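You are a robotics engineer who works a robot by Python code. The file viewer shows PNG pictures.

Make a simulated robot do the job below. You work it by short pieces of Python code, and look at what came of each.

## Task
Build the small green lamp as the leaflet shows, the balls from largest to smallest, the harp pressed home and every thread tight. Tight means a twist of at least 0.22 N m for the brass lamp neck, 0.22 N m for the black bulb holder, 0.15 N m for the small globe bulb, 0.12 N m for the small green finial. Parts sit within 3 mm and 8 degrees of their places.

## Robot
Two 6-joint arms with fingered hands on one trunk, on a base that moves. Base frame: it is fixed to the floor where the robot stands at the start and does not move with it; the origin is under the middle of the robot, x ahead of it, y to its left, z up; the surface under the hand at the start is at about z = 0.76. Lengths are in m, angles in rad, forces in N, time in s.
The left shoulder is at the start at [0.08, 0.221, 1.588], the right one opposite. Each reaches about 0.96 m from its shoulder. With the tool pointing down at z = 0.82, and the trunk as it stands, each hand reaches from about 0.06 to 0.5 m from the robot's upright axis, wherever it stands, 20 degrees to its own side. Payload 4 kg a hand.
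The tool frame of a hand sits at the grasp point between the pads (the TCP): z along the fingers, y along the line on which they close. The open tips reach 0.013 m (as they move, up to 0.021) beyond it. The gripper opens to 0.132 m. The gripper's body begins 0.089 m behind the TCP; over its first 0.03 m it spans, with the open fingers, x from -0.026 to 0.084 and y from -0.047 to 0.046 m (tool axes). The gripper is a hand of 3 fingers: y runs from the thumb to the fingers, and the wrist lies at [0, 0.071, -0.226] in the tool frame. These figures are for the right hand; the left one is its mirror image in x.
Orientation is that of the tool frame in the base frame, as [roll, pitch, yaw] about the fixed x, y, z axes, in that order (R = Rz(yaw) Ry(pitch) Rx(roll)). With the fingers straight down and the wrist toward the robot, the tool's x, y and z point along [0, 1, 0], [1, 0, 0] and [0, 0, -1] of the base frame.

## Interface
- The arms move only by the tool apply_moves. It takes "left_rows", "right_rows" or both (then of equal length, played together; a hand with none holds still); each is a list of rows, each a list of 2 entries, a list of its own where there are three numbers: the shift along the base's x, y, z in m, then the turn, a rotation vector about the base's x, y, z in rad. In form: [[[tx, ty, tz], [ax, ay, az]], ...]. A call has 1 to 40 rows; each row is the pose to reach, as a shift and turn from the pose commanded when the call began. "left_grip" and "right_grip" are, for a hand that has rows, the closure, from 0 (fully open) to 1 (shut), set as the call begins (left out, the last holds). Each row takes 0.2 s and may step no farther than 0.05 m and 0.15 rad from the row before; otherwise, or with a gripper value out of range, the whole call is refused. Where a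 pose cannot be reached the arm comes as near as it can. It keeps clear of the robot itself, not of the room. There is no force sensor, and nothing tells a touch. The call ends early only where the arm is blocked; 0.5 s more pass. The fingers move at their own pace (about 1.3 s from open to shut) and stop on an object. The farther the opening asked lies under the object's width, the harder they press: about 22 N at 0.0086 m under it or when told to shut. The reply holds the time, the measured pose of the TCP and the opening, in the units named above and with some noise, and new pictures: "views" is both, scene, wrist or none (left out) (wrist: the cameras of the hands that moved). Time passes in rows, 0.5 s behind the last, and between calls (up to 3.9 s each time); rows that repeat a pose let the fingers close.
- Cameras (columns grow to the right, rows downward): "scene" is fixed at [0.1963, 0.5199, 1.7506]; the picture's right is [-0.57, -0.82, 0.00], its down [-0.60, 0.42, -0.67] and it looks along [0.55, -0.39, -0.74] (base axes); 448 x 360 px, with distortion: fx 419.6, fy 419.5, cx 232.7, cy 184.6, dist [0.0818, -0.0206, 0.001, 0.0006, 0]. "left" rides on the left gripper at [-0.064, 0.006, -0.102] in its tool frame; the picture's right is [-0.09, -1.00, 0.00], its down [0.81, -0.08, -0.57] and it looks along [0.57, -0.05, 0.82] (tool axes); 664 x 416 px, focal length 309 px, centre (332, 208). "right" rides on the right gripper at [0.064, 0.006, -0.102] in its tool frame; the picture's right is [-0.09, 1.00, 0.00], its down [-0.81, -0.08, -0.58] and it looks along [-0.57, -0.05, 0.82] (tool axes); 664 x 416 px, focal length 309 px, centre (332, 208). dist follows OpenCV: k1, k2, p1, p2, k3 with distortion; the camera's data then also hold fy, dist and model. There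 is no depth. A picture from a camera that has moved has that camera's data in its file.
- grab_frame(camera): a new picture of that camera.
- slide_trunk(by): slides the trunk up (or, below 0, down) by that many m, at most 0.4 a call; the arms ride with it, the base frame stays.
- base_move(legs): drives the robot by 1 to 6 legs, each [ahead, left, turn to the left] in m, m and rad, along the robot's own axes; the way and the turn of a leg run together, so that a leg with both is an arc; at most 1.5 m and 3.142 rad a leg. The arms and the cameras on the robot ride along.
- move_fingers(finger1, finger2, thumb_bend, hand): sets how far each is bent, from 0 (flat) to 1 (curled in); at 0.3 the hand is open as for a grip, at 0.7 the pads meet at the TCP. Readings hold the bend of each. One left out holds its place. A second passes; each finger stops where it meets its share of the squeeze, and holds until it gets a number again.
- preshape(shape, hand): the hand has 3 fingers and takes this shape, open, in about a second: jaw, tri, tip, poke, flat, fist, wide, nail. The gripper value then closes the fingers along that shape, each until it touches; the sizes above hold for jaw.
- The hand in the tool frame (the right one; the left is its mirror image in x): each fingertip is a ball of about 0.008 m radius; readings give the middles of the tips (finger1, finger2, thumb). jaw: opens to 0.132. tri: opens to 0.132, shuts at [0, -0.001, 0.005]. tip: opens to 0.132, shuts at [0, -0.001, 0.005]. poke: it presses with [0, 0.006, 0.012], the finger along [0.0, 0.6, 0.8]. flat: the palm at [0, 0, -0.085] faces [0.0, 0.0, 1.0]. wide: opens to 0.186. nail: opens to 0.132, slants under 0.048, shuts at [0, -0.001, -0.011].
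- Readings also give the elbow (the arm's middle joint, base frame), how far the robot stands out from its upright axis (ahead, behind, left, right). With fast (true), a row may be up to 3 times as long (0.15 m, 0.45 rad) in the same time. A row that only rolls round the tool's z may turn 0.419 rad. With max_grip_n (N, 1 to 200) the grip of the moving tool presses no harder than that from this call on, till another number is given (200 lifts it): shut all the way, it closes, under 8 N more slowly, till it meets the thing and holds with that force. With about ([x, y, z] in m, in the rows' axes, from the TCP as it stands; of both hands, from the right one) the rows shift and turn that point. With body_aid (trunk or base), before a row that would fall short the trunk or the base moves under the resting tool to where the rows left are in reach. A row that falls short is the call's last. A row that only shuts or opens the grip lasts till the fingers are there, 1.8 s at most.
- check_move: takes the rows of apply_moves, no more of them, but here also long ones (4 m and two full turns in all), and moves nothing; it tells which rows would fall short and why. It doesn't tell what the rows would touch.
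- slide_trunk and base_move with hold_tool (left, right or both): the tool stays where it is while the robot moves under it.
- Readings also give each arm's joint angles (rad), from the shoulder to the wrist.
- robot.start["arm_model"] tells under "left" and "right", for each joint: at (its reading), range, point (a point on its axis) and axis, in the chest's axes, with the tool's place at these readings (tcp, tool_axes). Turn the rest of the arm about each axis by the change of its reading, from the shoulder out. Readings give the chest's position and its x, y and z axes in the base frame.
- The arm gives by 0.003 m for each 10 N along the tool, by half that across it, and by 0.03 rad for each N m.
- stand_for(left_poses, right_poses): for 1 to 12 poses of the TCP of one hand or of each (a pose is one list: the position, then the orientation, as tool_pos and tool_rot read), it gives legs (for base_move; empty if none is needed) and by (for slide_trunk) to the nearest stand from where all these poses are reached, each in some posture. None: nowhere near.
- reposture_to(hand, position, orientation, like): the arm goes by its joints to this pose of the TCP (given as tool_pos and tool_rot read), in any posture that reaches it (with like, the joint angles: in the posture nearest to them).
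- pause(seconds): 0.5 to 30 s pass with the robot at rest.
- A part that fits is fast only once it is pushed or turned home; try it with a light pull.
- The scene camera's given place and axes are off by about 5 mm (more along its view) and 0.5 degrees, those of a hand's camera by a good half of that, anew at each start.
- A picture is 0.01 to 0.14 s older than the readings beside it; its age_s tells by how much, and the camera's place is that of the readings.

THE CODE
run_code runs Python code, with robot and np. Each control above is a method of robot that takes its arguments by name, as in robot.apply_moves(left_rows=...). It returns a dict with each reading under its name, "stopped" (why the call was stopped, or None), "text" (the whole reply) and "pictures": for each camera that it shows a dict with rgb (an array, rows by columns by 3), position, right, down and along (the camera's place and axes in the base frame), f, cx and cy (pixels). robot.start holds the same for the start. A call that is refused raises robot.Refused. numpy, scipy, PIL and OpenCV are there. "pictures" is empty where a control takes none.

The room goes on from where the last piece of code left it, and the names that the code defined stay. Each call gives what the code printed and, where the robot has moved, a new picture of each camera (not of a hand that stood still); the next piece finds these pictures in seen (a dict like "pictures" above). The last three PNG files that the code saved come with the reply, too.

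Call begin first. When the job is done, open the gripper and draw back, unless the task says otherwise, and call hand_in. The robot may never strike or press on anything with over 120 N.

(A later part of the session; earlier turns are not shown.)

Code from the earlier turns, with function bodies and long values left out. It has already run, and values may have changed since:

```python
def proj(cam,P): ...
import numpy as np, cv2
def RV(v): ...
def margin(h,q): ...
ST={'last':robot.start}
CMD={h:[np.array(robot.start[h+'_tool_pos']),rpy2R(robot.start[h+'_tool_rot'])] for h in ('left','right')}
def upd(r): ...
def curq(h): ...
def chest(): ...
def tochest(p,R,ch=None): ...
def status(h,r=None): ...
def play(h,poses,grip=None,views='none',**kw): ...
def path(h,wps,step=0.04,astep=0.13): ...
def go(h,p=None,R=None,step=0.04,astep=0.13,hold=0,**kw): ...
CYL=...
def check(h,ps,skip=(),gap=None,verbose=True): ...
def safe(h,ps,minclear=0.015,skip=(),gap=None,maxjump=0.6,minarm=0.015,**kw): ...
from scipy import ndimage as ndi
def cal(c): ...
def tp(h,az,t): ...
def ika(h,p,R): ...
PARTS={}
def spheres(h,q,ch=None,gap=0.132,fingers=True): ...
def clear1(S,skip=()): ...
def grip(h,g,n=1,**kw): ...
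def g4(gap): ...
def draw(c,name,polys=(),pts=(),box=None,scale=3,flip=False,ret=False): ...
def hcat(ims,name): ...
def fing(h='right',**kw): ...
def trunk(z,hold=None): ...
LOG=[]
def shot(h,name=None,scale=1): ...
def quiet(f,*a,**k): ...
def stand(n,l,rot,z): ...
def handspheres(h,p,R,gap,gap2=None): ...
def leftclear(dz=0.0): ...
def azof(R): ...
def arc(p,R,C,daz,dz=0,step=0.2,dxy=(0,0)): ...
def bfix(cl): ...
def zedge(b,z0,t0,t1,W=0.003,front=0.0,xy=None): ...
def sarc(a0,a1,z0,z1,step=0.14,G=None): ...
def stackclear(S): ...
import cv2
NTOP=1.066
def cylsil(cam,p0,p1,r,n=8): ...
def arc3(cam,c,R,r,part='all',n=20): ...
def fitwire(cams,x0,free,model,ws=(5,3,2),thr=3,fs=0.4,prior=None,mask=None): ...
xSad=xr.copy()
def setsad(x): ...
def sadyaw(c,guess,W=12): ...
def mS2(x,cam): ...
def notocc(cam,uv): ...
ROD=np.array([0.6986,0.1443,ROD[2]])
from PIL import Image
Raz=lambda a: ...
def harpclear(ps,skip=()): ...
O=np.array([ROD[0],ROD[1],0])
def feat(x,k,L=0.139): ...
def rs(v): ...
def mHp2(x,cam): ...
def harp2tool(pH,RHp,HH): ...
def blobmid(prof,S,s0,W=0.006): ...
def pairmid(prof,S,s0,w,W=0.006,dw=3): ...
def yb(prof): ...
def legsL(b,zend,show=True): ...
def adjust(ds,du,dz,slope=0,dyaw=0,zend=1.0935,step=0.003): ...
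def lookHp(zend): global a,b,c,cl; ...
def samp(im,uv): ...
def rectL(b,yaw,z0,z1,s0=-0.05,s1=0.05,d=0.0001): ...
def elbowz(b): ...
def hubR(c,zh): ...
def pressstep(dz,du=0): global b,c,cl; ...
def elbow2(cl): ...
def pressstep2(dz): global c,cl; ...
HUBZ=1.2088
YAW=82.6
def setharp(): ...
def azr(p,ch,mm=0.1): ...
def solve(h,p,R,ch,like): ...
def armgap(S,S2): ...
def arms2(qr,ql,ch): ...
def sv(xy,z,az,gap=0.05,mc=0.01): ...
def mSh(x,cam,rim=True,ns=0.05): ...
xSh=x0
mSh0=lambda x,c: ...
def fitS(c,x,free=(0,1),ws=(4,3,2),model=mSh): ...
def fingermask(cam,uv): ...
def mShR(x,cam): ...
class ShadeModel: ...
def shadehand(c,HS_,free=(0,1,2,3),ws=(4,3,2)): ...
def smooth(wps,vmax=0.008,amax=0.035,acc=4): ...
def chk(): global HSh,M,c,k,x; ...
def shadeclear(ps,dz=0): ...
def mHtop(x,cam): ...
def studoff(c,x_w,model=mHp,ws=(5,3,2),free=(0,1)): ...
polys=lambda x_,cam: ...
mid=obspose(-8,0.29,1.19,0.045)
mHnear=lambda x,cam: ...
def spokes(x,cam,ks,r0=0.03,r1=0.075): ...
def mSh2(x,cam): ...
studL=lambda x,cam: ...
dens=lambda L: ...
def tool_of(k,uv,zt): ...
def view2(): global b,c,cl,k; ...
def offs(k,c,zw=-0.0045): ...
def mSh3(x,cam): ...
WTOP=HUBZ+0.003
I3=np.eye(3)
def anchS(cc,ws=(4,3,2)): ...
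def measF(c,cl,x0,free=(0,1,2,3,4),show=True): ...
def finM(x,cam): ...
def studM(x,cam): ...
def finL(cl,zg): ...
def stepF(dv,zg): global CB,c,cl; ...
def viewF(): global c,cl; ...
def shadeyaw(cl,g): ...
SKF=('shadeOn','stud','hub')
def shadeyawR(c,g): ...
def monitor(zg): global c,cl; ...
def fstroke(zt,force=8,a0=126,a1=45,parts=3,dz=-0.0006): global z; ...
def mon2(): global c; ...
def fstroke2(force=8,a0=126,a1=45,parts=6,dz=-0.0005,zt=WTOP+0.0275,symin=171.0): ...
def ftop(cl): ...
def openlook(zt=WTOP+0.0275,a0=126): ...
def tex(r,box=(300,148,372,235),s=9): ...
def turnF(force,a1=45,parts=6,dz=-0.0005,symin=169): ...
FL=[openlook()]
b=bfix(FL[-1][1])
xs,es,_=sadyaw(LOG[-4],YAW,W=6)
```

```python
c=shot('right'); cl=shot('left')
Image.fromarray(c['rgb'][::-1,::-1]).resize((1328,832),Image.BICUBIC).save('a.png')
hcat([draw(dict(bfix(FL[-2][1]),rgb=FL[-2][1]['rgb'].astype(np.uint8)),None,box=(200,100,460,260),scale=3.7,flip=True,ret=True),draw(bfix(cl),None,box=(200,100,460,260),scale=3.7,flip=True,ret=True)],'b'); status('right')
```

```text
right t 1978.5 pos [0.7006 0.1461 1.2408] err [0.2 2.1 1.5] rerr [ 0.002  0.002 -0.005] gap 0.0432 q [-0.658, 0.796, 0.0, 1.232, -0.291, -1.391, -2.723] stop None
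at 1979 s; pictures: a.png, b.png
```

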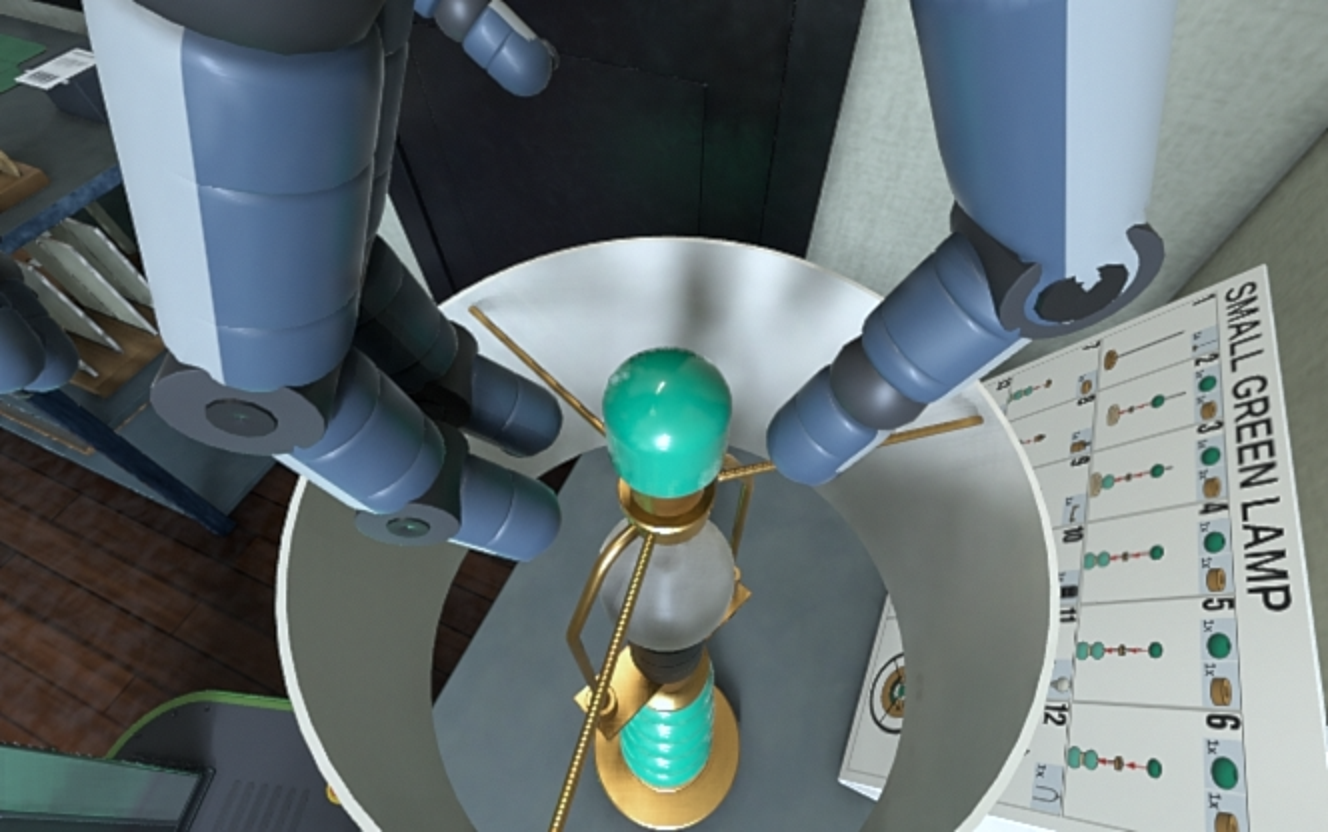

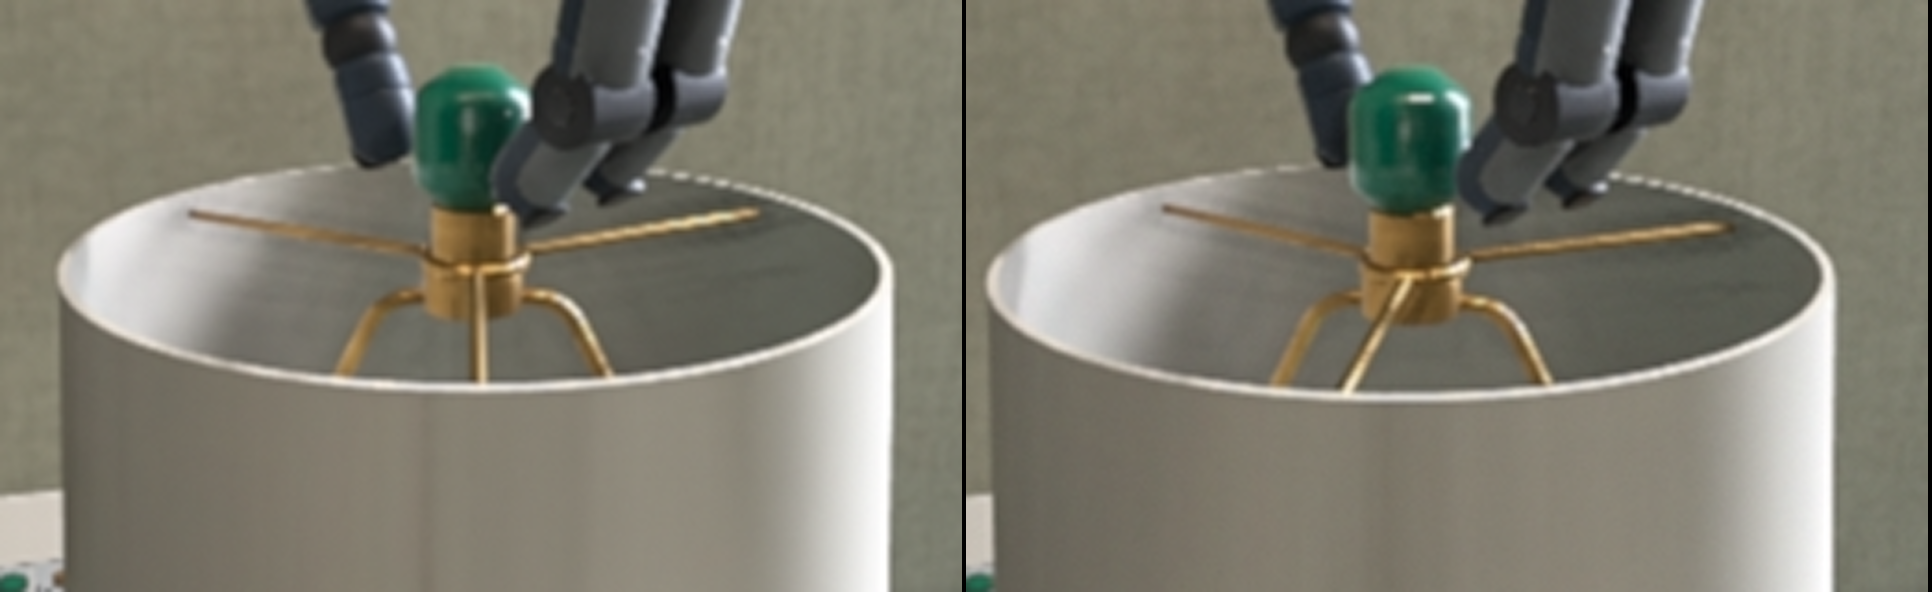

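```python
go('right',CMD['right'][0]+[0,0,0.045],step=0.008)
safe('right',path('right',[(O+[0,0,1.295],Raz(75),0.02)]),gap=0.043,minclear=0.005); go('right',hold=2)
c=shot('right'); k=cal(c)
best=None
for g in range(58,86,4):
    for dx,dy in ((0,0),(-0.003,0.005)):
        x=xSad.copy(); x[:3]=[ROD[0]+dx,ROD[1]+dy,NTOP]; x[3]=np.radians(g)
        try: x,e=fitwire([k],x,[0,1,3],mS2,ws=(6,3,2),mask=notocc)
        except Exception: continue
        if best is None or e<best[1]: best=(x,e)
xs=best[0]; print(xs[:3],np.degrees(xs[3]),best[1])
x=xSh.copy(); x[:6]=[xs[0],xs[1],WTOP,xs[3]+np.radians(92),0,0]
x,e=fitwire([k],x,[0,1,3],lambda x,cam:spokes(x,cam,(0,1,2),0.03,0.078)+[arc3(cam,x[:3]+[0,0,0.005],I3,0.087,'all',30)],ws=(8,5,3,2),mask=fingermask); print('shade',x[:3],np.degrees(x[3]),e)
draw(k,'a',polys=[dens(mS2(xs,k)+spokes(x,k,(0,1,2),0.03,0.078))],box=(170,0,500,250),scale=4,flip=True)
```

```text
chk right n=7 ikerr 0.0000 margin 0.23 jump 0.12 clear 0.053 ('f1nailtip', 'shadeOn', 0) arms 0.077 ('fore', 'other-fore', 6) qend [-0.71  1.02  0.95 -0.7  -1.77 -1.96]
[0.6946 0.1487 1.066 ] 75.47603433931707 0.42126176910127733
shade [0.6967 0.1497 1.2118] 164.52783706652525 0.36481911670414274
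at 1983 s; pictures: scene, right, a.png
```

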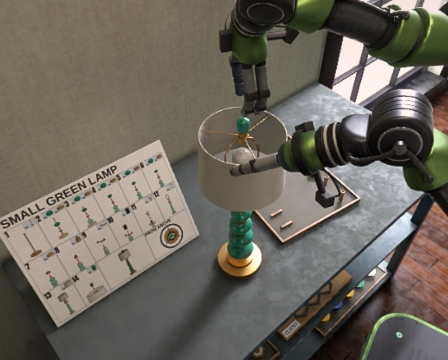

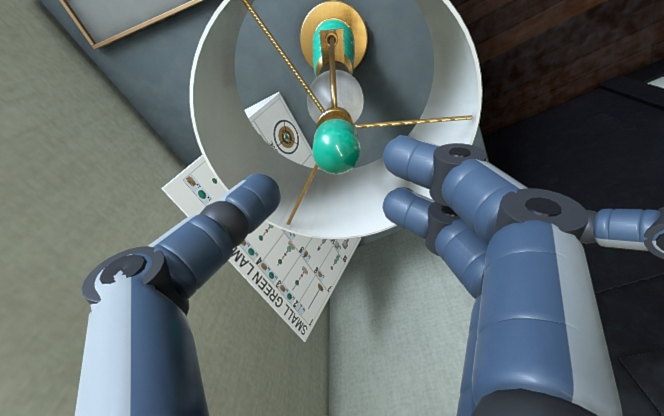

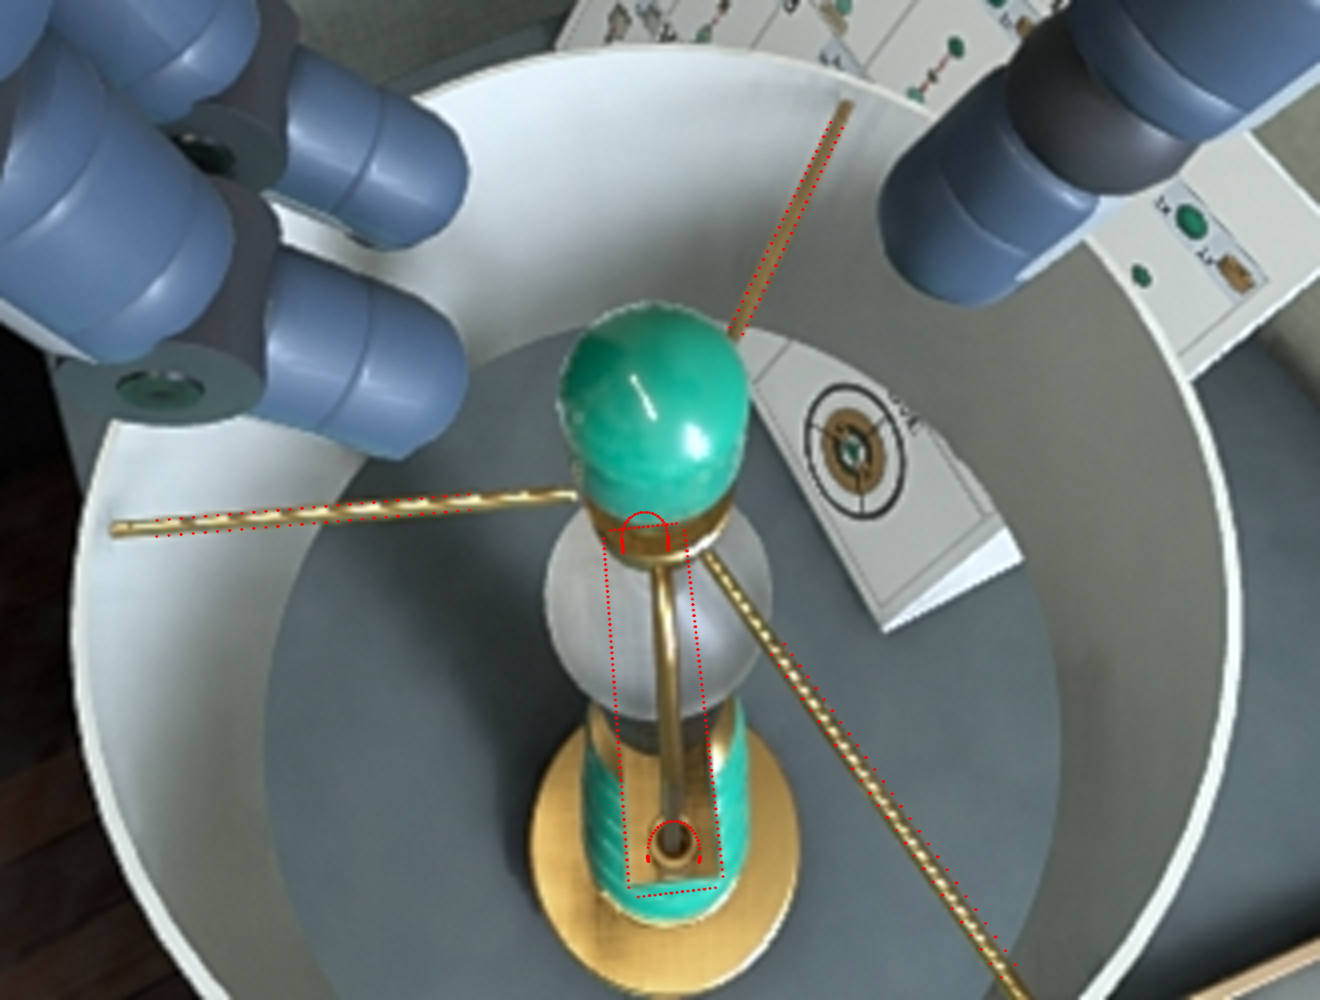

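```python
LC=np.array([0.6967,0.1500]); ROD0=np.array(ROD).copy(); ROD=np.array(ROD,float); ROD[:2]=LC; O=np.r_[LC,0]
for k_ in ('rod','lbase','stack','stack3','stack4','cap','neck','holder','bulbOn'): CYL[k_][0],CYL[k_][1]=LC
YAW=72.5; eS=np.array([np.cos(np.radians(YAW)),np.sin(np.radians(YAW)),0]); u=np.array([eS[1],-eS[0],0]); setharp()
PARTS['shadeOn'][:2]=list(LC); PARTS['finOn']=[LC[0],LC[1],0.0135,WTOP+0.041,WTOP]
xSad[:3]=[LC[0],LC[1],NTOP]; xSad[3]=np.radians(YAW); setsad(xSad)
def footpose(az,t,z=0.7745,back=0.0,gap=0.12):
    R=tp('left',np.radians(az),np.radians(t)); th=np.array([0,-(gap/2+0.008),0.0045]); f=np.array([-0.012,gap/2+0.008,0.005])
    if (R@np.array([0.012,0,0]))[2]>0: f[0]=0.012
    d=R@(f-th); ax=np.cross(d,[0,0,1]); ax/=np.linalg.norm(ax); R2=RV(-ax*np.arcsin(d[2]/np.linalg.norm(d)))@R
    if abs((R2@(f-th))[2])>1e-4: R2=RV(ax*np.arcsin(d[2]/np.linalg.norm(d)))@R
    uu=np.array([np.cos(np.radians(az)),np.sin(np.radians(az)),0])
    return np.r_[LC,z]-uu*back-R2@((f+th)/2),R2,f
p,R,f=footpose(0,47); print(np.round(R,2),f,'cam',p+R@[-0.064,0.006,-0.102])
for st in [(0.15,-0.3,0.3),(0.12,-0.1,0.0),(0.12,-0.2,0.0)]:
  for cz in (1.586,1.5,1.42):
    ch=stand(*st,cz); out=[]
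    for az in range(-60,91,15):
        p,R,_=footpose(az,47); s=[q for q in ika('left',*tochest(p,R,ch)) if margin('left',q)>0.08]
        out.append('%d:'%az+'/'.join('%.1f,%.1f,%.1f'%tuple(q[3:6]) for q in s if q[4]<0))
    print(st,cz,'  '.join(out))
```

```text
[[ 0.68 -0.    0.73]
 [-0.05 -1.    0.04]
 [ 0.73 -0.06 -0.68]] [0.012 0.068 0.005] cam [0.571  0.1427 0.7962]
(0.15, -0.3, 0.3) 1.586 -60:  -45:  -30:  -15:  0:  15:  30:  45:  60:  75:  90:
(0.15, -0.3, 0.3) 1.5 -60:  -45:  -30:2.1,-0.2,1.9  -15:-2.0,-0.2,-0.1  0:-1.6,-0.5,-0.3  15:-1.4,-0.8,-0.2  30:-1.3,-1.1,-0.0  45:  60:  75:  90:
(0.15, -0.3, 0.3) 1.42 -60:1.3,-0.8,2.5  -45:1.1,-0.5,2.8  -30:0.7,-0.3,-2.9  -15:-0.6,-0.3,-1.5  0:-1.0,-0.6,-0.9  15:-1.1,-0.9,-0.6  30:-1.1,-1.2,-0.4  45:-1.1,-1.4,-0.2  60:-1.0,-1.6,0.0  75:  90:
(0.12, -0.1, 0.0) 1.586 -60:  -45:  -30:  -15:  0:  15:  30:  45:  60:  75:  90:
(0.12, -0.1, 0.0) 1.5 -60:1.6,-0.4,2.3  -45:1.9,-0.1,2.2  -30:-1.6,-0.3,-0.4  -15:-1.4,-0.6,-0.4  0:-1.3,-0.9,-0.3  15:-1.2,-1.2,-0.1  30:  45:  60:  75:  90:
(0.12, -0.1, 0.0) 1.42 -60:  -45:0.4,-0.3,-2.6  -30:-0.8,-0.4,-1.3  -15:-1.1,-0.7,-0.8  0:-1.1,-1.0,-0.6  15:-1.1,-1.3,-0.4  30:-1.0,-1.6,-0.2  45:-0.9,-1.7,-0.0  60:  75:  90:
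(0.12, -0.2, 0.0) 1.586 -60:  -45:  -30:  -15:  0:  15:  30:  45:  60:  75:  90:
(0.12, -0.2, 0.0) 1.5 -60:1.6,-0.6,2.1  -45:1.6,-0.3,2.3  -30:2.7,-0.0,1.4  -15:-1.5,-0.3,-0.4  0:-1.4,-0.7,-0.4  15:-1.3,-1.0,-0.2  30:-1.2,-1.3,-0.1  45:  60:  75:  90:
(0.12, -0.2, 0.0) 1.42 -60:1.1,-0.7,2.7  -45:  -30:0.0,-0.3,-2.2  -15:-0.9,-0.4,-1.1  0:-1.1,-0.8,-0.7  15:-1.1,-1.1,-0.5  30:-1.1,-1.4,-0.4  45:-1.0,-1.6,-0.2  60:-0.9,-1.8,0.1  75:  90:
at 1983 s; pictures: none, as the robot has not moved
```

```python
def footpose(az,t,z=0.7755,back=0.0,gap=0.12):
    R=tp('left',np.radians(az),np.radians(t)); th=np.array([0,-(gap/2+0.008),0.0045]); f=np.array([-0.012,gap/2+0.008,0.005])
    d=R@(f-th); ax=np.cross(d,[0,0,1]); ax/=np.linalg.norm(ax); R2=RV(-ax*np.arcsin(d[2]/np.linalg.norm(d)))@R
    assert abs((R2@(f-th))[2])<1e-4
    uu=np.array([np.cos(np.radians(az)),np.sin(np.radians(az)),0])
    return np.r_[LC,z]-uu*back-R2@((f+th)/2),R2
safe('right',path('right',[((0.78,-0.05,1.30),Raz(75),0.03),((0.80,-0.33,1.20),Raz(50),0.035)]),gap=0.043,minclear=0.02); grip('right',0,n=1)
safe('left',path('left',[(mid[0],mid[1],0.025)]),minclear=0.02)
print('left after ride',leftclear(-0.166)); trunk(1.42); status('left'); status('right')
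pF,RF=footpose(-3,47,z=0.85,back=0.10)
ps=path('left',[(pF+[-0.02,0,0.08],RF,0.03),(pF,RF,0.025)]); check('left',ps)
for az in (-3,20,40,60):
    p,R=footpose(az,47); ql=solve('left',p,R,chest(),np.array([0.3,0.3,1.2,-1.0,-0.6,-0.9])); S=spheres('left',ql,gap=0.132)
    print(az,np.round(ql,2),round(margin('left',ql),2),clear1(S,skip=('lbase','stack','stack3','stack4','rod')),stackclear(S),arms2(curq('right'),ql,chest()),'cam z %.3f'%(p+R@[-0.064,0.006,-0.102])[2])
```

```text
chk right n=17 ikerr 0.0000 margin 0.09 jump 0.11 clear 0.026 ('f2nailtip', 'finOn', 0) arms 0.090 ('fore', 'other-fore', 0) qend [ 0.04  0.28  1.99 -0.63 -1.83 -2.36]
chk left n=3 ikerr 0.0000 margin 0.17 jump 0.08 clear 0.043 ('thnailtip', 'shadeOn', 0) arms 0.291 ('upper', 'other-upper', 2) qend [ 0.31 -0.27  2.39  0.05 -1.07 -2.22]
left after ride (0.08433769058913484, 'thtip', 'shadeOn')
trunk [0.1895, -0.2745, 1.422] None
left t 1993.3 pos [0.5272 0.1706 1.0464] err [0. 0. 0.] rerr [0. 0. 0.] gap 0.1315 q [0.316, -0.274, 0.0, 2.403, 0.056, -1.065, -2.231] stop None
right t 1993.3 pos [ 0.8005 -0.3289  1.0352] err [0. 0. 0.] rerr [0. 0. 0.] gap 0.1322 q [0.037, 0.276, 0.0, 2.0, -0.63, -1.841, -2.361] stop None
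chk left n=9 ikerr 0.0000 margin 0.23 jump 0.10 clear 0.071 ('f2tip', 'stack', 8) arms 0.292 ('upper', 'other-upper', 0) qend [ 0.09 -0.21  1.8  -0.35 -0.67 -1.63]
-3 [-0.05  0.07  1.29 -0.68 -0.53 -1.21] 1.22 (0.003143430511827086, 'thnailtip', 'table') (np.float64(0.009184167682295111), 'f2j1') (0.29274749566854297, 'upper', 'other-upper') cam z 0.807
20 [-0.22  0.11  1.24 -0.99 -0.96 -0.65] 1.05 (0.0031421246073949386, 'thnailtip', 'table') (np.float64(0.009189392587700533), 'f2j1') (0.2718743205241404, 'upper', 'other-fore') cam z 0.807
40 [-0.33  0.23  1.08 -1.   -1.31 -0.35] 0.7 (0.0031462991829532853, 'thnailtip', 'table') (np.float64(0.00919092263474606), 'f2j1') (0.24380506491196358, 'upper', 'other-fore') cam z 0.807
60 [-0.38  0.44  0.77 -0.92 -1.57 -0.05] 0.44 (0.0031421241688158767, 'thnailtip', 'table') (np.float64(0.00919193939941621), 'f2j1') (0.21576609853247292, 'f2nailtip', 'other-fore') cam z 0.807
at 1993 s; pictures: scene, right, left
```

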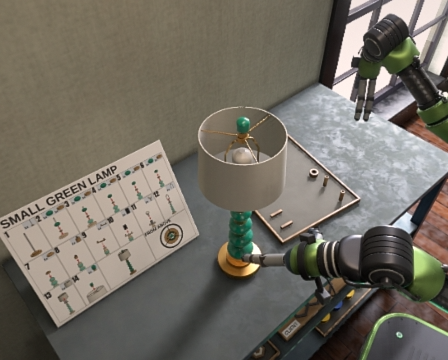

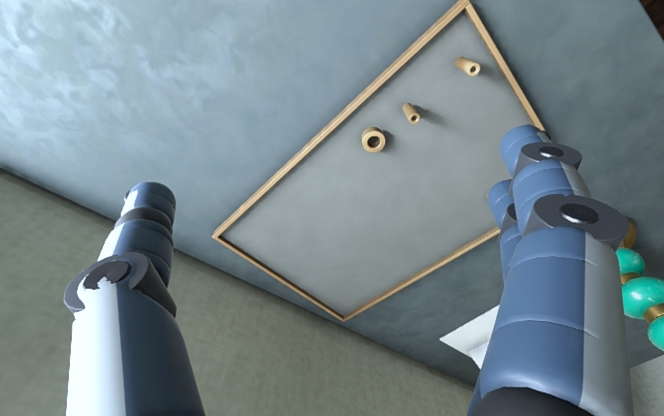

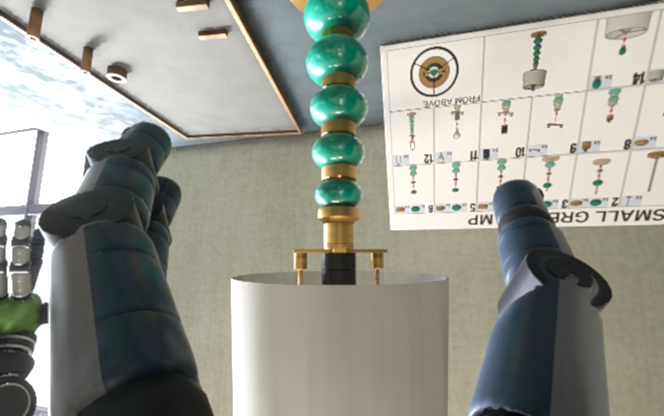

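```python
TF=51
p,R=footpose(-3,TF); ql=solve('left',p,R,chest(),np.array([0,0.1,1.2,-0.7,-0.5,-1.2])); S=spheres('left',ql,gap=0.132); print(np.round(ql,2),clear1(S,skip=('lbase','stack','stack3','stack4','rod')),stackclear(S),(p+R@[-0.064,0.006,-0.102])[2])
pF,RF=footpose(-3,TF,z=0.83,back=0.075)
safe('left',path('left',[(pF+[-0.04,0,0.09],RF,0.03),(pF,RF,0.02)]),minclear=0.012); go('left',hold=2); status('left')
fing('left',finger1=0.26,finger2=0.26,thumb_bend=0.26)
cl=shot('left'); b=cal(cl)
xFt=np.array([LC[0],LC[1],0.76,0,0,0.0597,0.020,0.036,0.030])
def footM(x,cam):
    c_=x[:3]; Z=np.array([0,0,1.]); return cylsil(cam,c_+Z*0.002,c_+Z*0.018,x[5],8)+[arc3(cam,c_+Z*0.0003,I3,x[5],'near',30)]+cylsil(cam,c_+Z*0.022,c_+Z*0.029,0.036,5)
x,e=fitwire([b],xFt,[0,1],footM,ws=(6,4,2)); print(x[:3],e); x2,e=fitwire([b],x,[0,1,2],footM,ws=(3,2)); print(x2[:3],e)
draw(b,'a',polys=[dens(footM(x2,b))],box=(150,0,514,230),scale=4,flip=True)
```

```text
[-0.04  0.05  1.28 -0.75 -0.45 -1.1 ] (0.003448584821510339, 'thnailtip', 'table') (np.float64(0.01080830503977999), 'f2j1') 0.7984170632926737
chk left n=10 ikerr 0.0000 margin 0.24 jump 0.11 clear 0.053 ('f2tip', 'stack', 9) arms 0.292 ('upper', 'other-upper', 0) qend [ 0.06 -0.17  1.67 -0.43 -0.54 -1.48]
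left t 1997.1 pos [0.6226 0.1543 0.8364] err [ 0.7 -0.2 -1.2] rerr [-0.003 -0.002 -0.001] gap 0.1315 q [0.066, -0.178, 0.0, 1.682, -0.422, -0.545, -1.491] stop None
{'finger1': 0.26, 'finger2': 0.26, 'thumb_bend': 0.26} [[-0.0118, 0.0786, 0.0032], [0.0119, 0.0793, 0.0032], [-0.0004, -0.0788, 0.0015]] [0.26, 0.26, 0.29] 0.1432 None
[0.6977 0.1478 0.76  ] 0.4858113645335117
[0.6963 0.1481 0.7611] 0.29655766493632696
at 1998 s; pictures: scene, left, a.png
```

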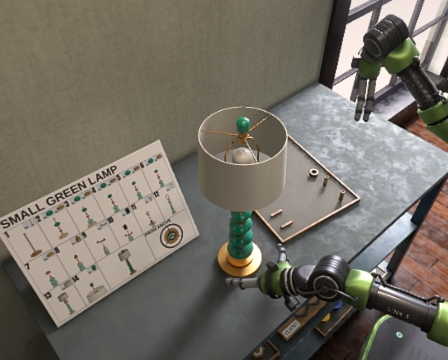

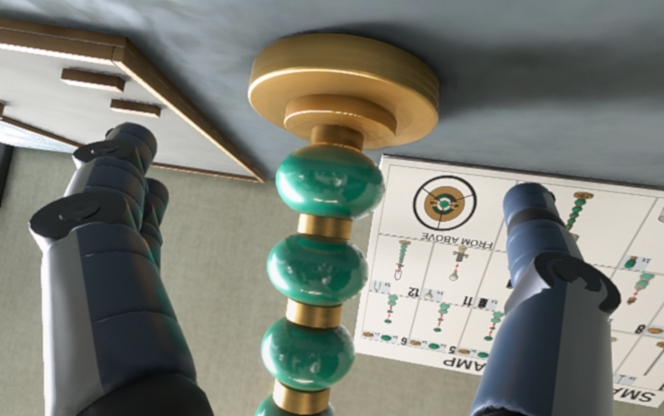

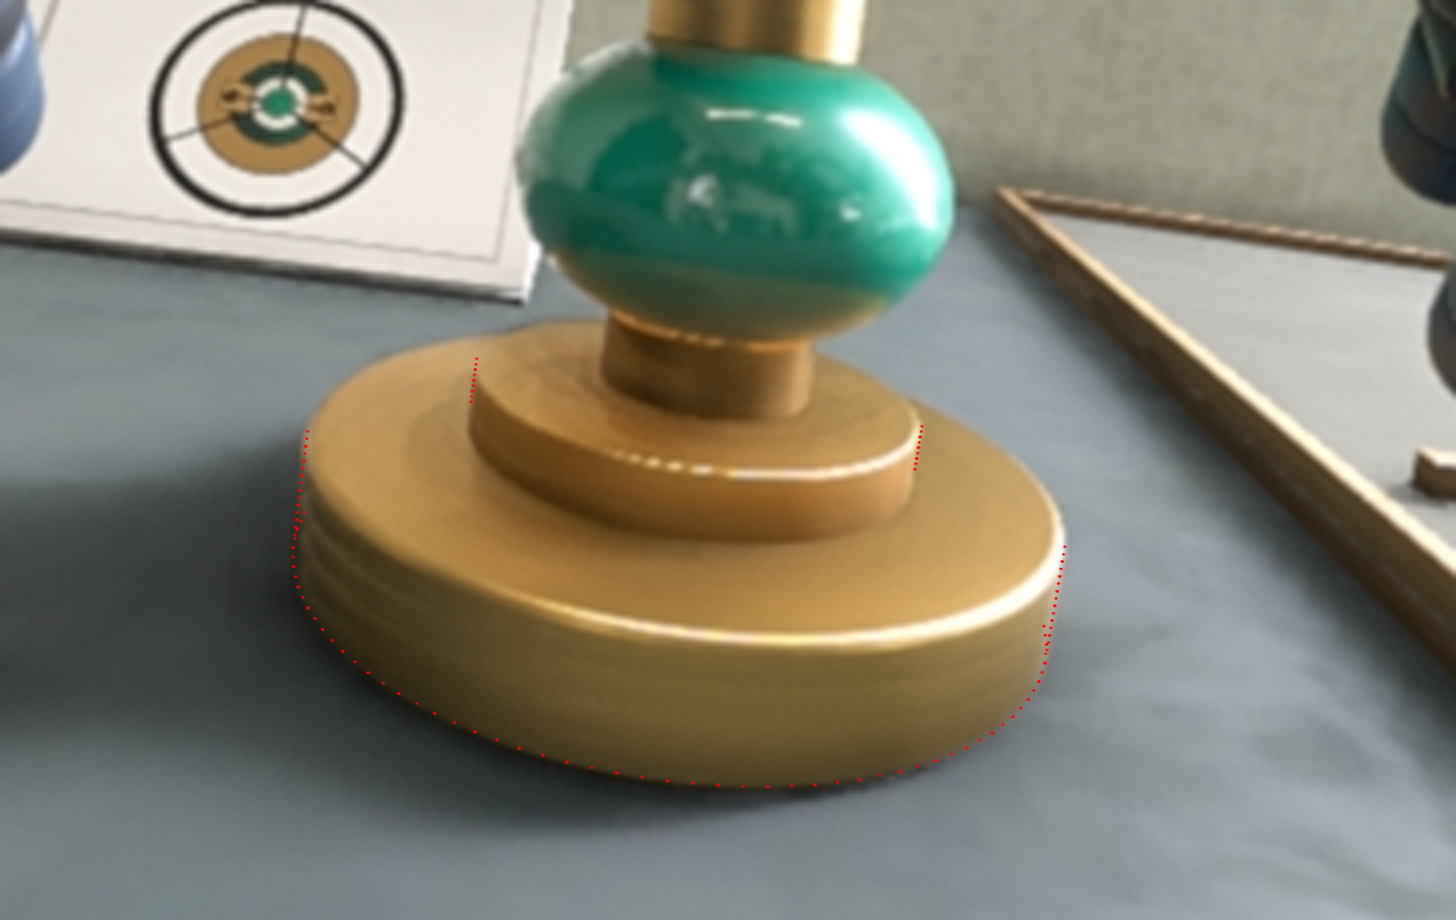

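```python
LC=np.array([0.6963,0.1482]); SKL=('lbase','stack','stack3','stack4','rod')
w=[footpose(-3,TF,z=0.795,back=0.035),footpose(-3,TF,z=0.783,back=0.0)]
ps=path('left',[(w[0][0],w[0][1],0.012),(w[1][0],w[1][1],0.007)])
print(min(stackclear(handspheres('left',p,R,0.143)) for p,R in ps))
safe('left',ps,gap=0.143,minclear=0.004,skip=SKL); go('left',hold=2); status('left')
cl=shot('left'); b=cal(cl); xFt[:2]=LC; x2,e=fitwire([b],xFt,[0,1,2],footM,ws=(6,4,2)); print(x2[:3],e)
p_,R_=b['tool']; ft=np.array(ST['last']['left_fingertips']); print('tips rel foot',np.round(((R_@ft.T).T+p_-x2[:3])*1e3,1))
draw(b,'a',polys=[dens(footM(x2,b))],scale=2,flip=True)
```

```text
(np.float64(0.014388196252876831), 'f2j1')
chk left n=11 ikerr 0.0000 margin 0.94 jump 0.05 clear 0.011 ('thnailtip', 'table', 10) arms 0.293 ('upper', 'other-upper', 10) qend [-0.04  0.04  1.31 -0.72 -0.47 -1.13]
left t 2001.4 pos [0.697  0.1494 0.7901] err [ 0.6  0.7 -0.5] rerr [-0.003 -0.002 -0.001] gap 0.1431 q [-0.04, 0.03, 0.0, 1.328, -0.709, -0.475, -1.147] stop None
[0.6958 0.1485 0.7613] 0.35356381641449025
tips rel foot [[ -8.  -77.5  23.5]
 [  7.  -77.6  41.9]
 [  6.1  79.7  21.9]]
at 2001 s; pictures: scene, left, a.png
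```

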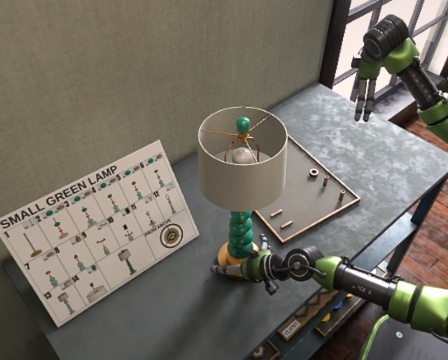

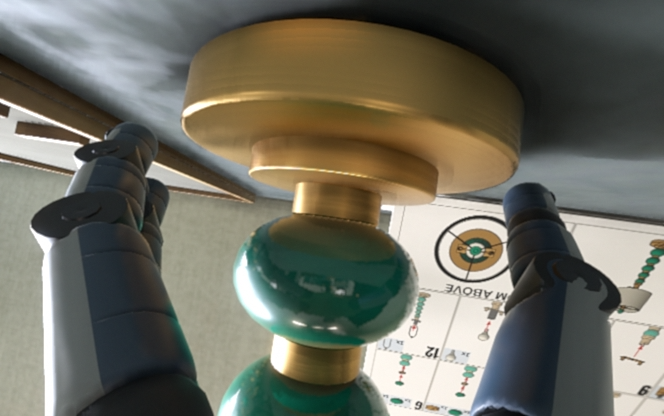

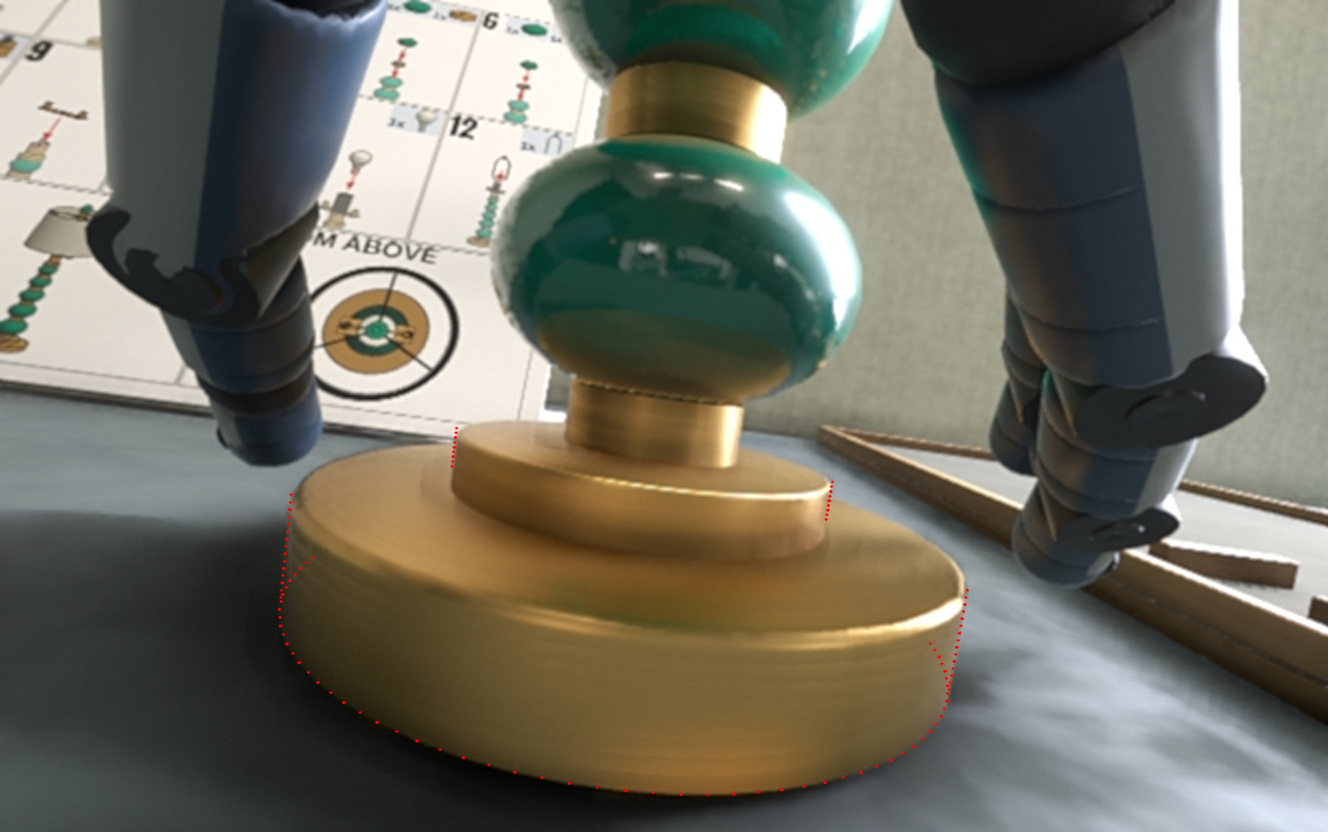

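```python
go('left',CMD['left'][0]+[-0.0005,-0.001,-0.006],step=0.002,hold=1,max_grip_n=12); status('left')
fing('left',finger1=0.39,thumb_bend=0.39); upd(robot.pause(seconds=1)); status('left')
cl=shot('left'); b=cal(cl); x3,e=fitwire([b],x2,[0,1,2],footM,ws=(6,4,2)); print(x3[:3],e)
p_,R_=b['tool']; ft=np.array(ST['last']['left_fingertips']); print('tips rel foot',np.round(((R_@ft.T).T+p_-x3[:3])*1e3,1))
AXL=CMD['left'][0]+(x3[:3]-p_)
ps=arc(*CMD['left'],AXL,10,step=0.04); safe('left',ps,gap=0.12,minclear=0.001,skip=SKL); go('left',hold=1); status('left')
cl=shot('left'); b=cal(cl); x4,e=fitwire([b],x3,[0,1,2],footM,ws=(6,4,2)); print(x4[:3],e,ST['last']['left_fingertips'])
```

```text
left t 2002.7 pos [0.6968 0.1485 0.784 ] err [ 0.9  0.8 -0.6] rerr [-0.003 -0.002 -0.001] gap 0.1431 q [-0.044, 0.033, 0.0, 1.306, -0.74, -0.463, -1.112] stop None
{'finger1': 0.39, 'thumb_bend': 0.39} [[-0.0121, 0.0672, 0.0049], [0.0119, 0.0793, 0.0032], [0.0002, -0.0682, 0.0038]] [0.34, 0.26, 0.35] 0.1203 None
left t 2005.0 pos [0.6971 0.1485 0.7838] err [ 1.2  0.8 -0.8] rerr [-0.003 -0.002 -0.001] gap 0.1149 q [-0.045, 0.033, 0.0, 1.306, -0.74, -0.463, -1.11] stop None
[0.6958 0.1489 0.7622] 0.24262368317107438
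tips rel foot [[ -6.  -61.8  14.7]
 [  6.8 -79.4  35.2]
 [  7.2  66.9  14.9]]
chk left n=5 ikerr 0.0000 margin 1.19 jump 0.08 clear 0.005 ('thnailtip', 'table', 4) arms 0.290 ('fore', 'other-upper', 4) qend [-0.13  0.05  1.29 -0.96 -0.65 -0.79]
left t 2006.9 pos [0.6963 0.1489 0.7844] err [ 0.3  1.  -0.2] rerr [ 0.001 -0.003 -0.003] gap 0.1144 q [-0.127, 0.033, 0.0, 1.306, -0.948, -0.649, -0.799] stop None
[0.6965 0.1487 0.7617] 0.30025801894260196 [[-0.0117, 0.061, 0.0047], [0.0119, 0.0793, 0.0032], [0.0003, -0.0677, 0.004]]
at 2007 s; pictures: scene, left
```

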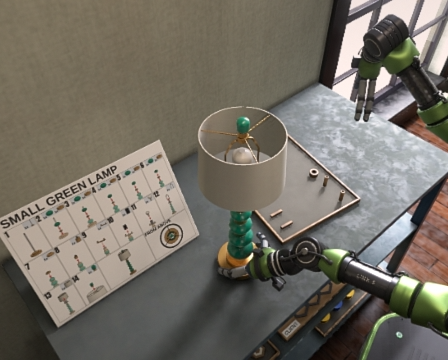

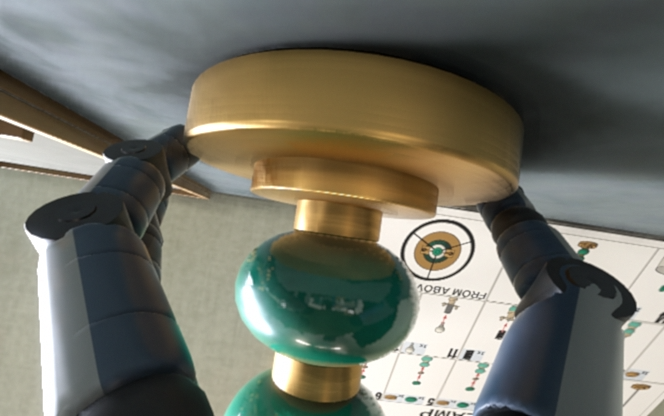

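```python
def scene():
    r=robot.grab_frame(camera='scene'); return r['pictures']['scene']
def sceneyaw(s,g):
    "angle of the spokes, from the brassiness along rays about the hub"
    im=s['rgb'].astype(float); Y=im[...,0]-im[...,2]; best=None
    rr=np.linspace(0.025,0.078,16)
    for dx in np.arange(-0.012,0.0121,0.002):
        for dy in np.arange(-0.012,0.0121,0.002):
            for a in np.arange(g-30,g+31,1.0):
                an=np.radians(a+np.array([0,120,240]))[:,None]; P=np.stack([LC[0]+dx+rr*np.cos(an),LC[1]+dy+rr*np.sin(an),np.full((3,16),WTOP-0.001)],-1).reshape(-1,3)
                v=np.sort(samp(Y,proj(s,P)))[:38].mean()
                if best is None or v>best[0]: best=(v,a,dx,dy)
    return best
s=scene(); print(list(s.keys())); r=sceneyaw(s,170); print(r)
ims=[cv2.resize(s['rgb'][95:175,190:300],None,fx=6,fy=6,interpolation=cv2.INTER_CUBIC)]
ps=arc(*CMD['left'],AXL,25,step=0.05); safe('left',ps,gap=0.12,minclear=0.001,skip=SKL); go('left',hold=1); status('left'); print(ST['last']['left_fingertips'])
s=scene(); r=sceneyaw(s,195); print(r); ims.append(cv2.resize(s['rgb'][95:175,190:300],None,fx=6,fy=6,interpolation=cv2.INTER_CUBIC)); hcat(ims,'a')
```

```text
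['position', 'right', 'down', 'along', 'f', 'cx', 'cy', 'fy', 'dist', 'model', 'age_s', 'rgb']
(np.float64(40.256106002497056), np.float64(164.0), np.float64(0.0), np.float64(-0.002))
chk left n=9 ikerr 0.0000 margin 0.85 jump 0.07 clear 0.005 ('thnailtip', 'table', 8) arms 0.252 ('fore', 'other-upper', 8) qend [-0.31  0.15  1.15 -1.07 -1.15 -0.37]
left t 2009.6 pos [0.696  0.1489 0.785 ] err [0.  0.5 0.4] rerr [-0.001 -0.002 -0.004] gap 0.115 q [-0.309, 0.136, 0.0, 1.185, -1.066, -1.152, -0.38] stop None
[[-0.0116, 0.062, 0.0046], [0.0119, 0.0793, 0.0032], [-0.0002, -0.0671, 0.0041]]
(np.float64(39.00907442189401), np.float64(165.0), np.float64(0.0), np.float64(-0.002))
at 2010 s; pictures: scene, left, a.png
```

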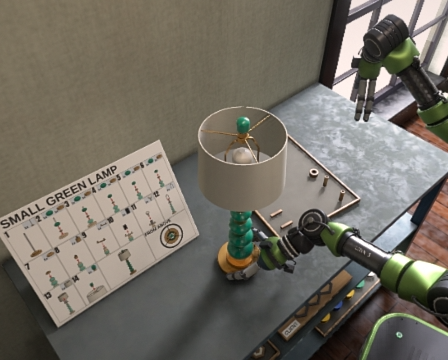

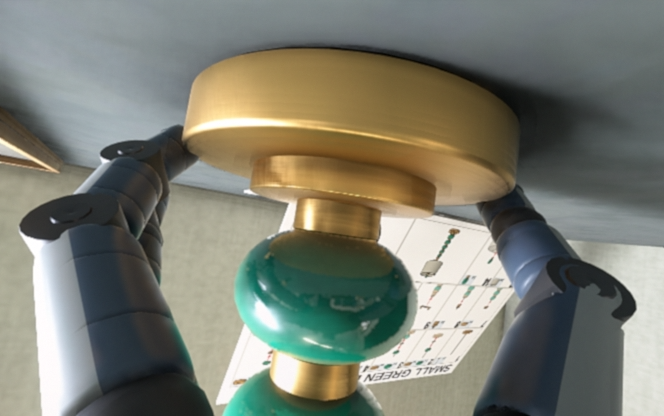

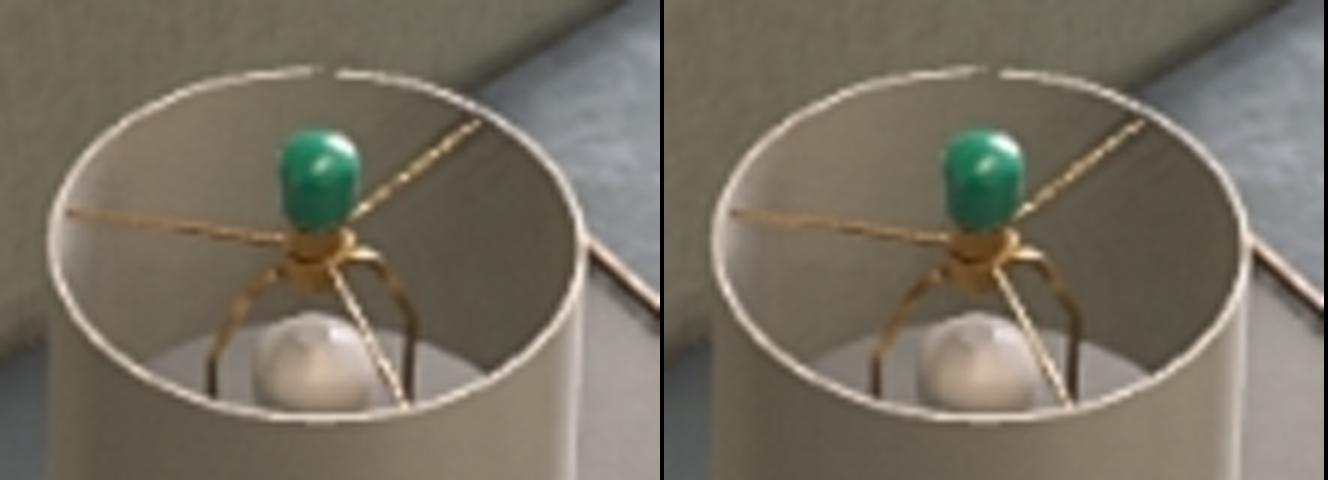

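```python
fing('left',finger1=0.47,thumb_bend=0.45); upd(robot.pause(seconds=1.5)); print(ST['last']['left_fingertips'],ST['last']['left_bend']); status('left')
ps=arc(*CMD['left'],AXL,12,step=0.04); safe('left',ps,gap=0.12,minclear=0.001,skip=SKL); go('left',hold=1); status('left'); print(ST['last']['left_fingertips'])
s=scene(); r=sceneyaw(s,180); print(r)
cl=shot('left'); b=cal(cl); x4,e=fitwire([b],x3,[0,1,2],footM,ws=(6,4,2)); print(x4[:3],e)
p_,R_=b['tool']; ft=np.array(ST['last']['left_fingertips']); print('tips rel foot',np.round(((R_@ft.T).T+p_-x4[:3])*1e3,1))
```

```text
{'finger1': 0.47, 'thumb_bend': 0.45} [[-0.0123, 0.0629, 0.0055], [0.0119, 0.0793, 0.0032], [-0.0005, -0.0658, 0.0043]] [0.37, 0.26, 0.36] 0.114 None
[[-0.0123, 0.0624, 0.0052], [0.0119, 0.0793, 0.0032], [-0.0005, -0.0658, 0.0043]] [0.37, 0.26, 0.36]
left t 2012.0 pos [0.6958 0.1493 0.7839] err [-0.2  0.9 -0.7] rerr [-0.004 -0.003 -0.005] gap 0.114 q [-0.307, 0.134, 0.0, 1.185, -1.065, -1.152, -0.38] stop None
chk left n=6 ikerr 0.0000 margin 0.65 jump 0.04 clear 0.005 ('thnailtip', 'table', 5) arms 0.236 ('fore', 'other-upper', 5) qend [-0.36  0.25  1.03 -1.05 -1.36 -0.21]
left t 2014.2 pos [0.697  0.15   0.7855] err [1.1 1.4 0.9] rerr [ 0.001 -0.004 -0.006] gap 0.1139 q [-0.365, 0.232, 0.0, 1.054, -1.049, -1.358, -0.215] stop None
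[[-0.012, 0.0629, 0.0048], [0.0119, 0.0793, 0.0032], [-0.0005, -0.0658, 0.0043]]
(np.float64(40.61168795315547), np.float64(164.0), np.float64(0.0), np.float64(-0.002))
[0.698  0.1492 0.7622] 0.2435015233146164
tips rel foot [[ 40.1 -47.8  15. ]
 [ 60.4 -49.1  35.7]
 [-44.   50.3  14.9]]
at 2014 s; pictures: scene, left
```

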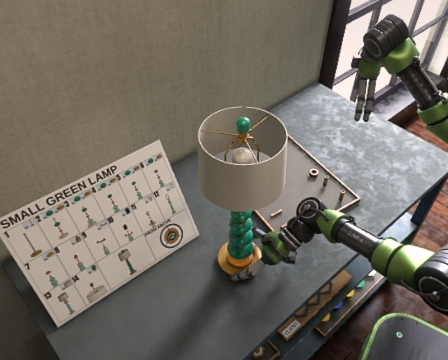

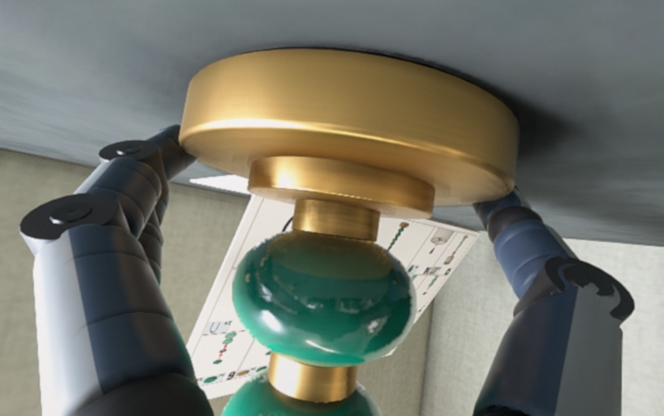

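```python
fing('left',finger1=0.26,thumb_bend=0.26)
ps=arc(*CMD['left'],AXL,-47,step=0.1); safe('left',ps,gap=0.14,minclear=0.001,skip=SKL); go('left',CMD['left'][0]+[0,0,-0.001],hold=1,max_grip_n=24); status('left')
fing('left',finger1=0.47,thumb_bend=0.47); upd(robot.pause(seconds=1.5)); print(ST['last']['left_fingertips'],ST['last']['left_bend']); status('left')
cl=shot('left'); b=cal(cl); x4,e=fitwire([b],x3,[0,1,2],footM,ws=(6,4,2)); print(x4[:3],e)
p_,R_=b['tool']; ft=np.array(ST['last']['left_fingertips']); print('tips rel foot',np.round(((R_@ft.T).T+p_-x4[:3])*1e3,1))
AXL=CMD['left'][0]+(x4[:3]-p_)
ps=arc(*CMD['left'],AXL,15,step=0.04); safe('left',ps,gap=0.12,minclear=0.001,skip=SKL); go('left',hold=1); status('left'); print(ST['last']['left_fingertips'])
s=scene(); r=sceneyaw(s,180); print(r)
```

```text
{'finger1': 0.26, 'thumb_bend': 0.26} [[-0.0119, 0.0718, 0.0047], [0.0119, 0.0793, 0.0032], [-0.0002, -0.0798, 0.0023]] [0.32, 0.26, 0.27] 0.1367 None
chk left n=9 ikerr 0.0000 margin 0.73 jump 0.19 clear 0.005 ('thnailtip', 'table', 5) arms 0.243 ('fore', 'other-upper', 0) qend [-0.04  0.04  1.29 -0.74 -0.46 -1.11]
left t 2018.5 pos [0.6952 0.1494 0.7848] err [-0.7  1.7  1.2] rerr [-0.003 -0.001  0.006] gap 0.1436 q [-0.047, 0.031, 0.0, 1.306, -0.754, -0.466, -1.096] stop None
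{'finger1': 0.47, 'thumb_bend': 0.47} [[-0.012, 0.0647, 0.0061], [0.0119, 0.0793, 0.0032], [-0.0002, -0.0636, 0.0046]] [0.35, 0.26, 0.37] 0.1133 None
[[-0.0116, 0.0657, 0.0048], [0.0119, 0.0793, 0.0032], [-0.0008, -0.0624, 0.0036]] [0.35, 0.26, 0.37]
left t 2021.4 pos [0.6973 0.1522 0.7831] err [ 1.4  4.5 -0.5] rerr [ 0.002 -0.002  0.006] gap 0.1128 q [-0.042, 0.037, 0.0, 1.3, -0.756, -0.461, -1.098] stop None
[0.6963 0.1485 0.7613] 0.24855850118718154
tips rel foot [[ -5.5 -62.2  13.7]
 [  7.5 -75.1  33.8]
 [  6.3  65.8  14.1]]
chk left n=7 ikerr 0.0000 margin 1.19 jump 0.07 clear 0.004 ('thnailtip', 'table', 6) arms 0.284 ('fore', 'other-upper', 6) qend [-0.17  0.05  1.28 -1.01 -0.76 -0.68]
left t 2024.0 pos [0.6977 0.1519 0.7825] err [ 2.8  4.  -1.1] rerr [-0.004 -0.006 -0.013] gap 0.1122 q [-0.161, 0.045, 0.0, 1.288, -1.002, -0.733, -0.693] stop None
[[-0.0116, 0.0681, 0.0033], [0.0119, 0.0793, 0.0032], [-0.0004, -0.0587, 0.0048]]
(np.float64(39.64668018681641), np.float64(175.0), np.float64(-0.002), np.float64(-0.008))
at 2024 s; pictures: scene, left
```

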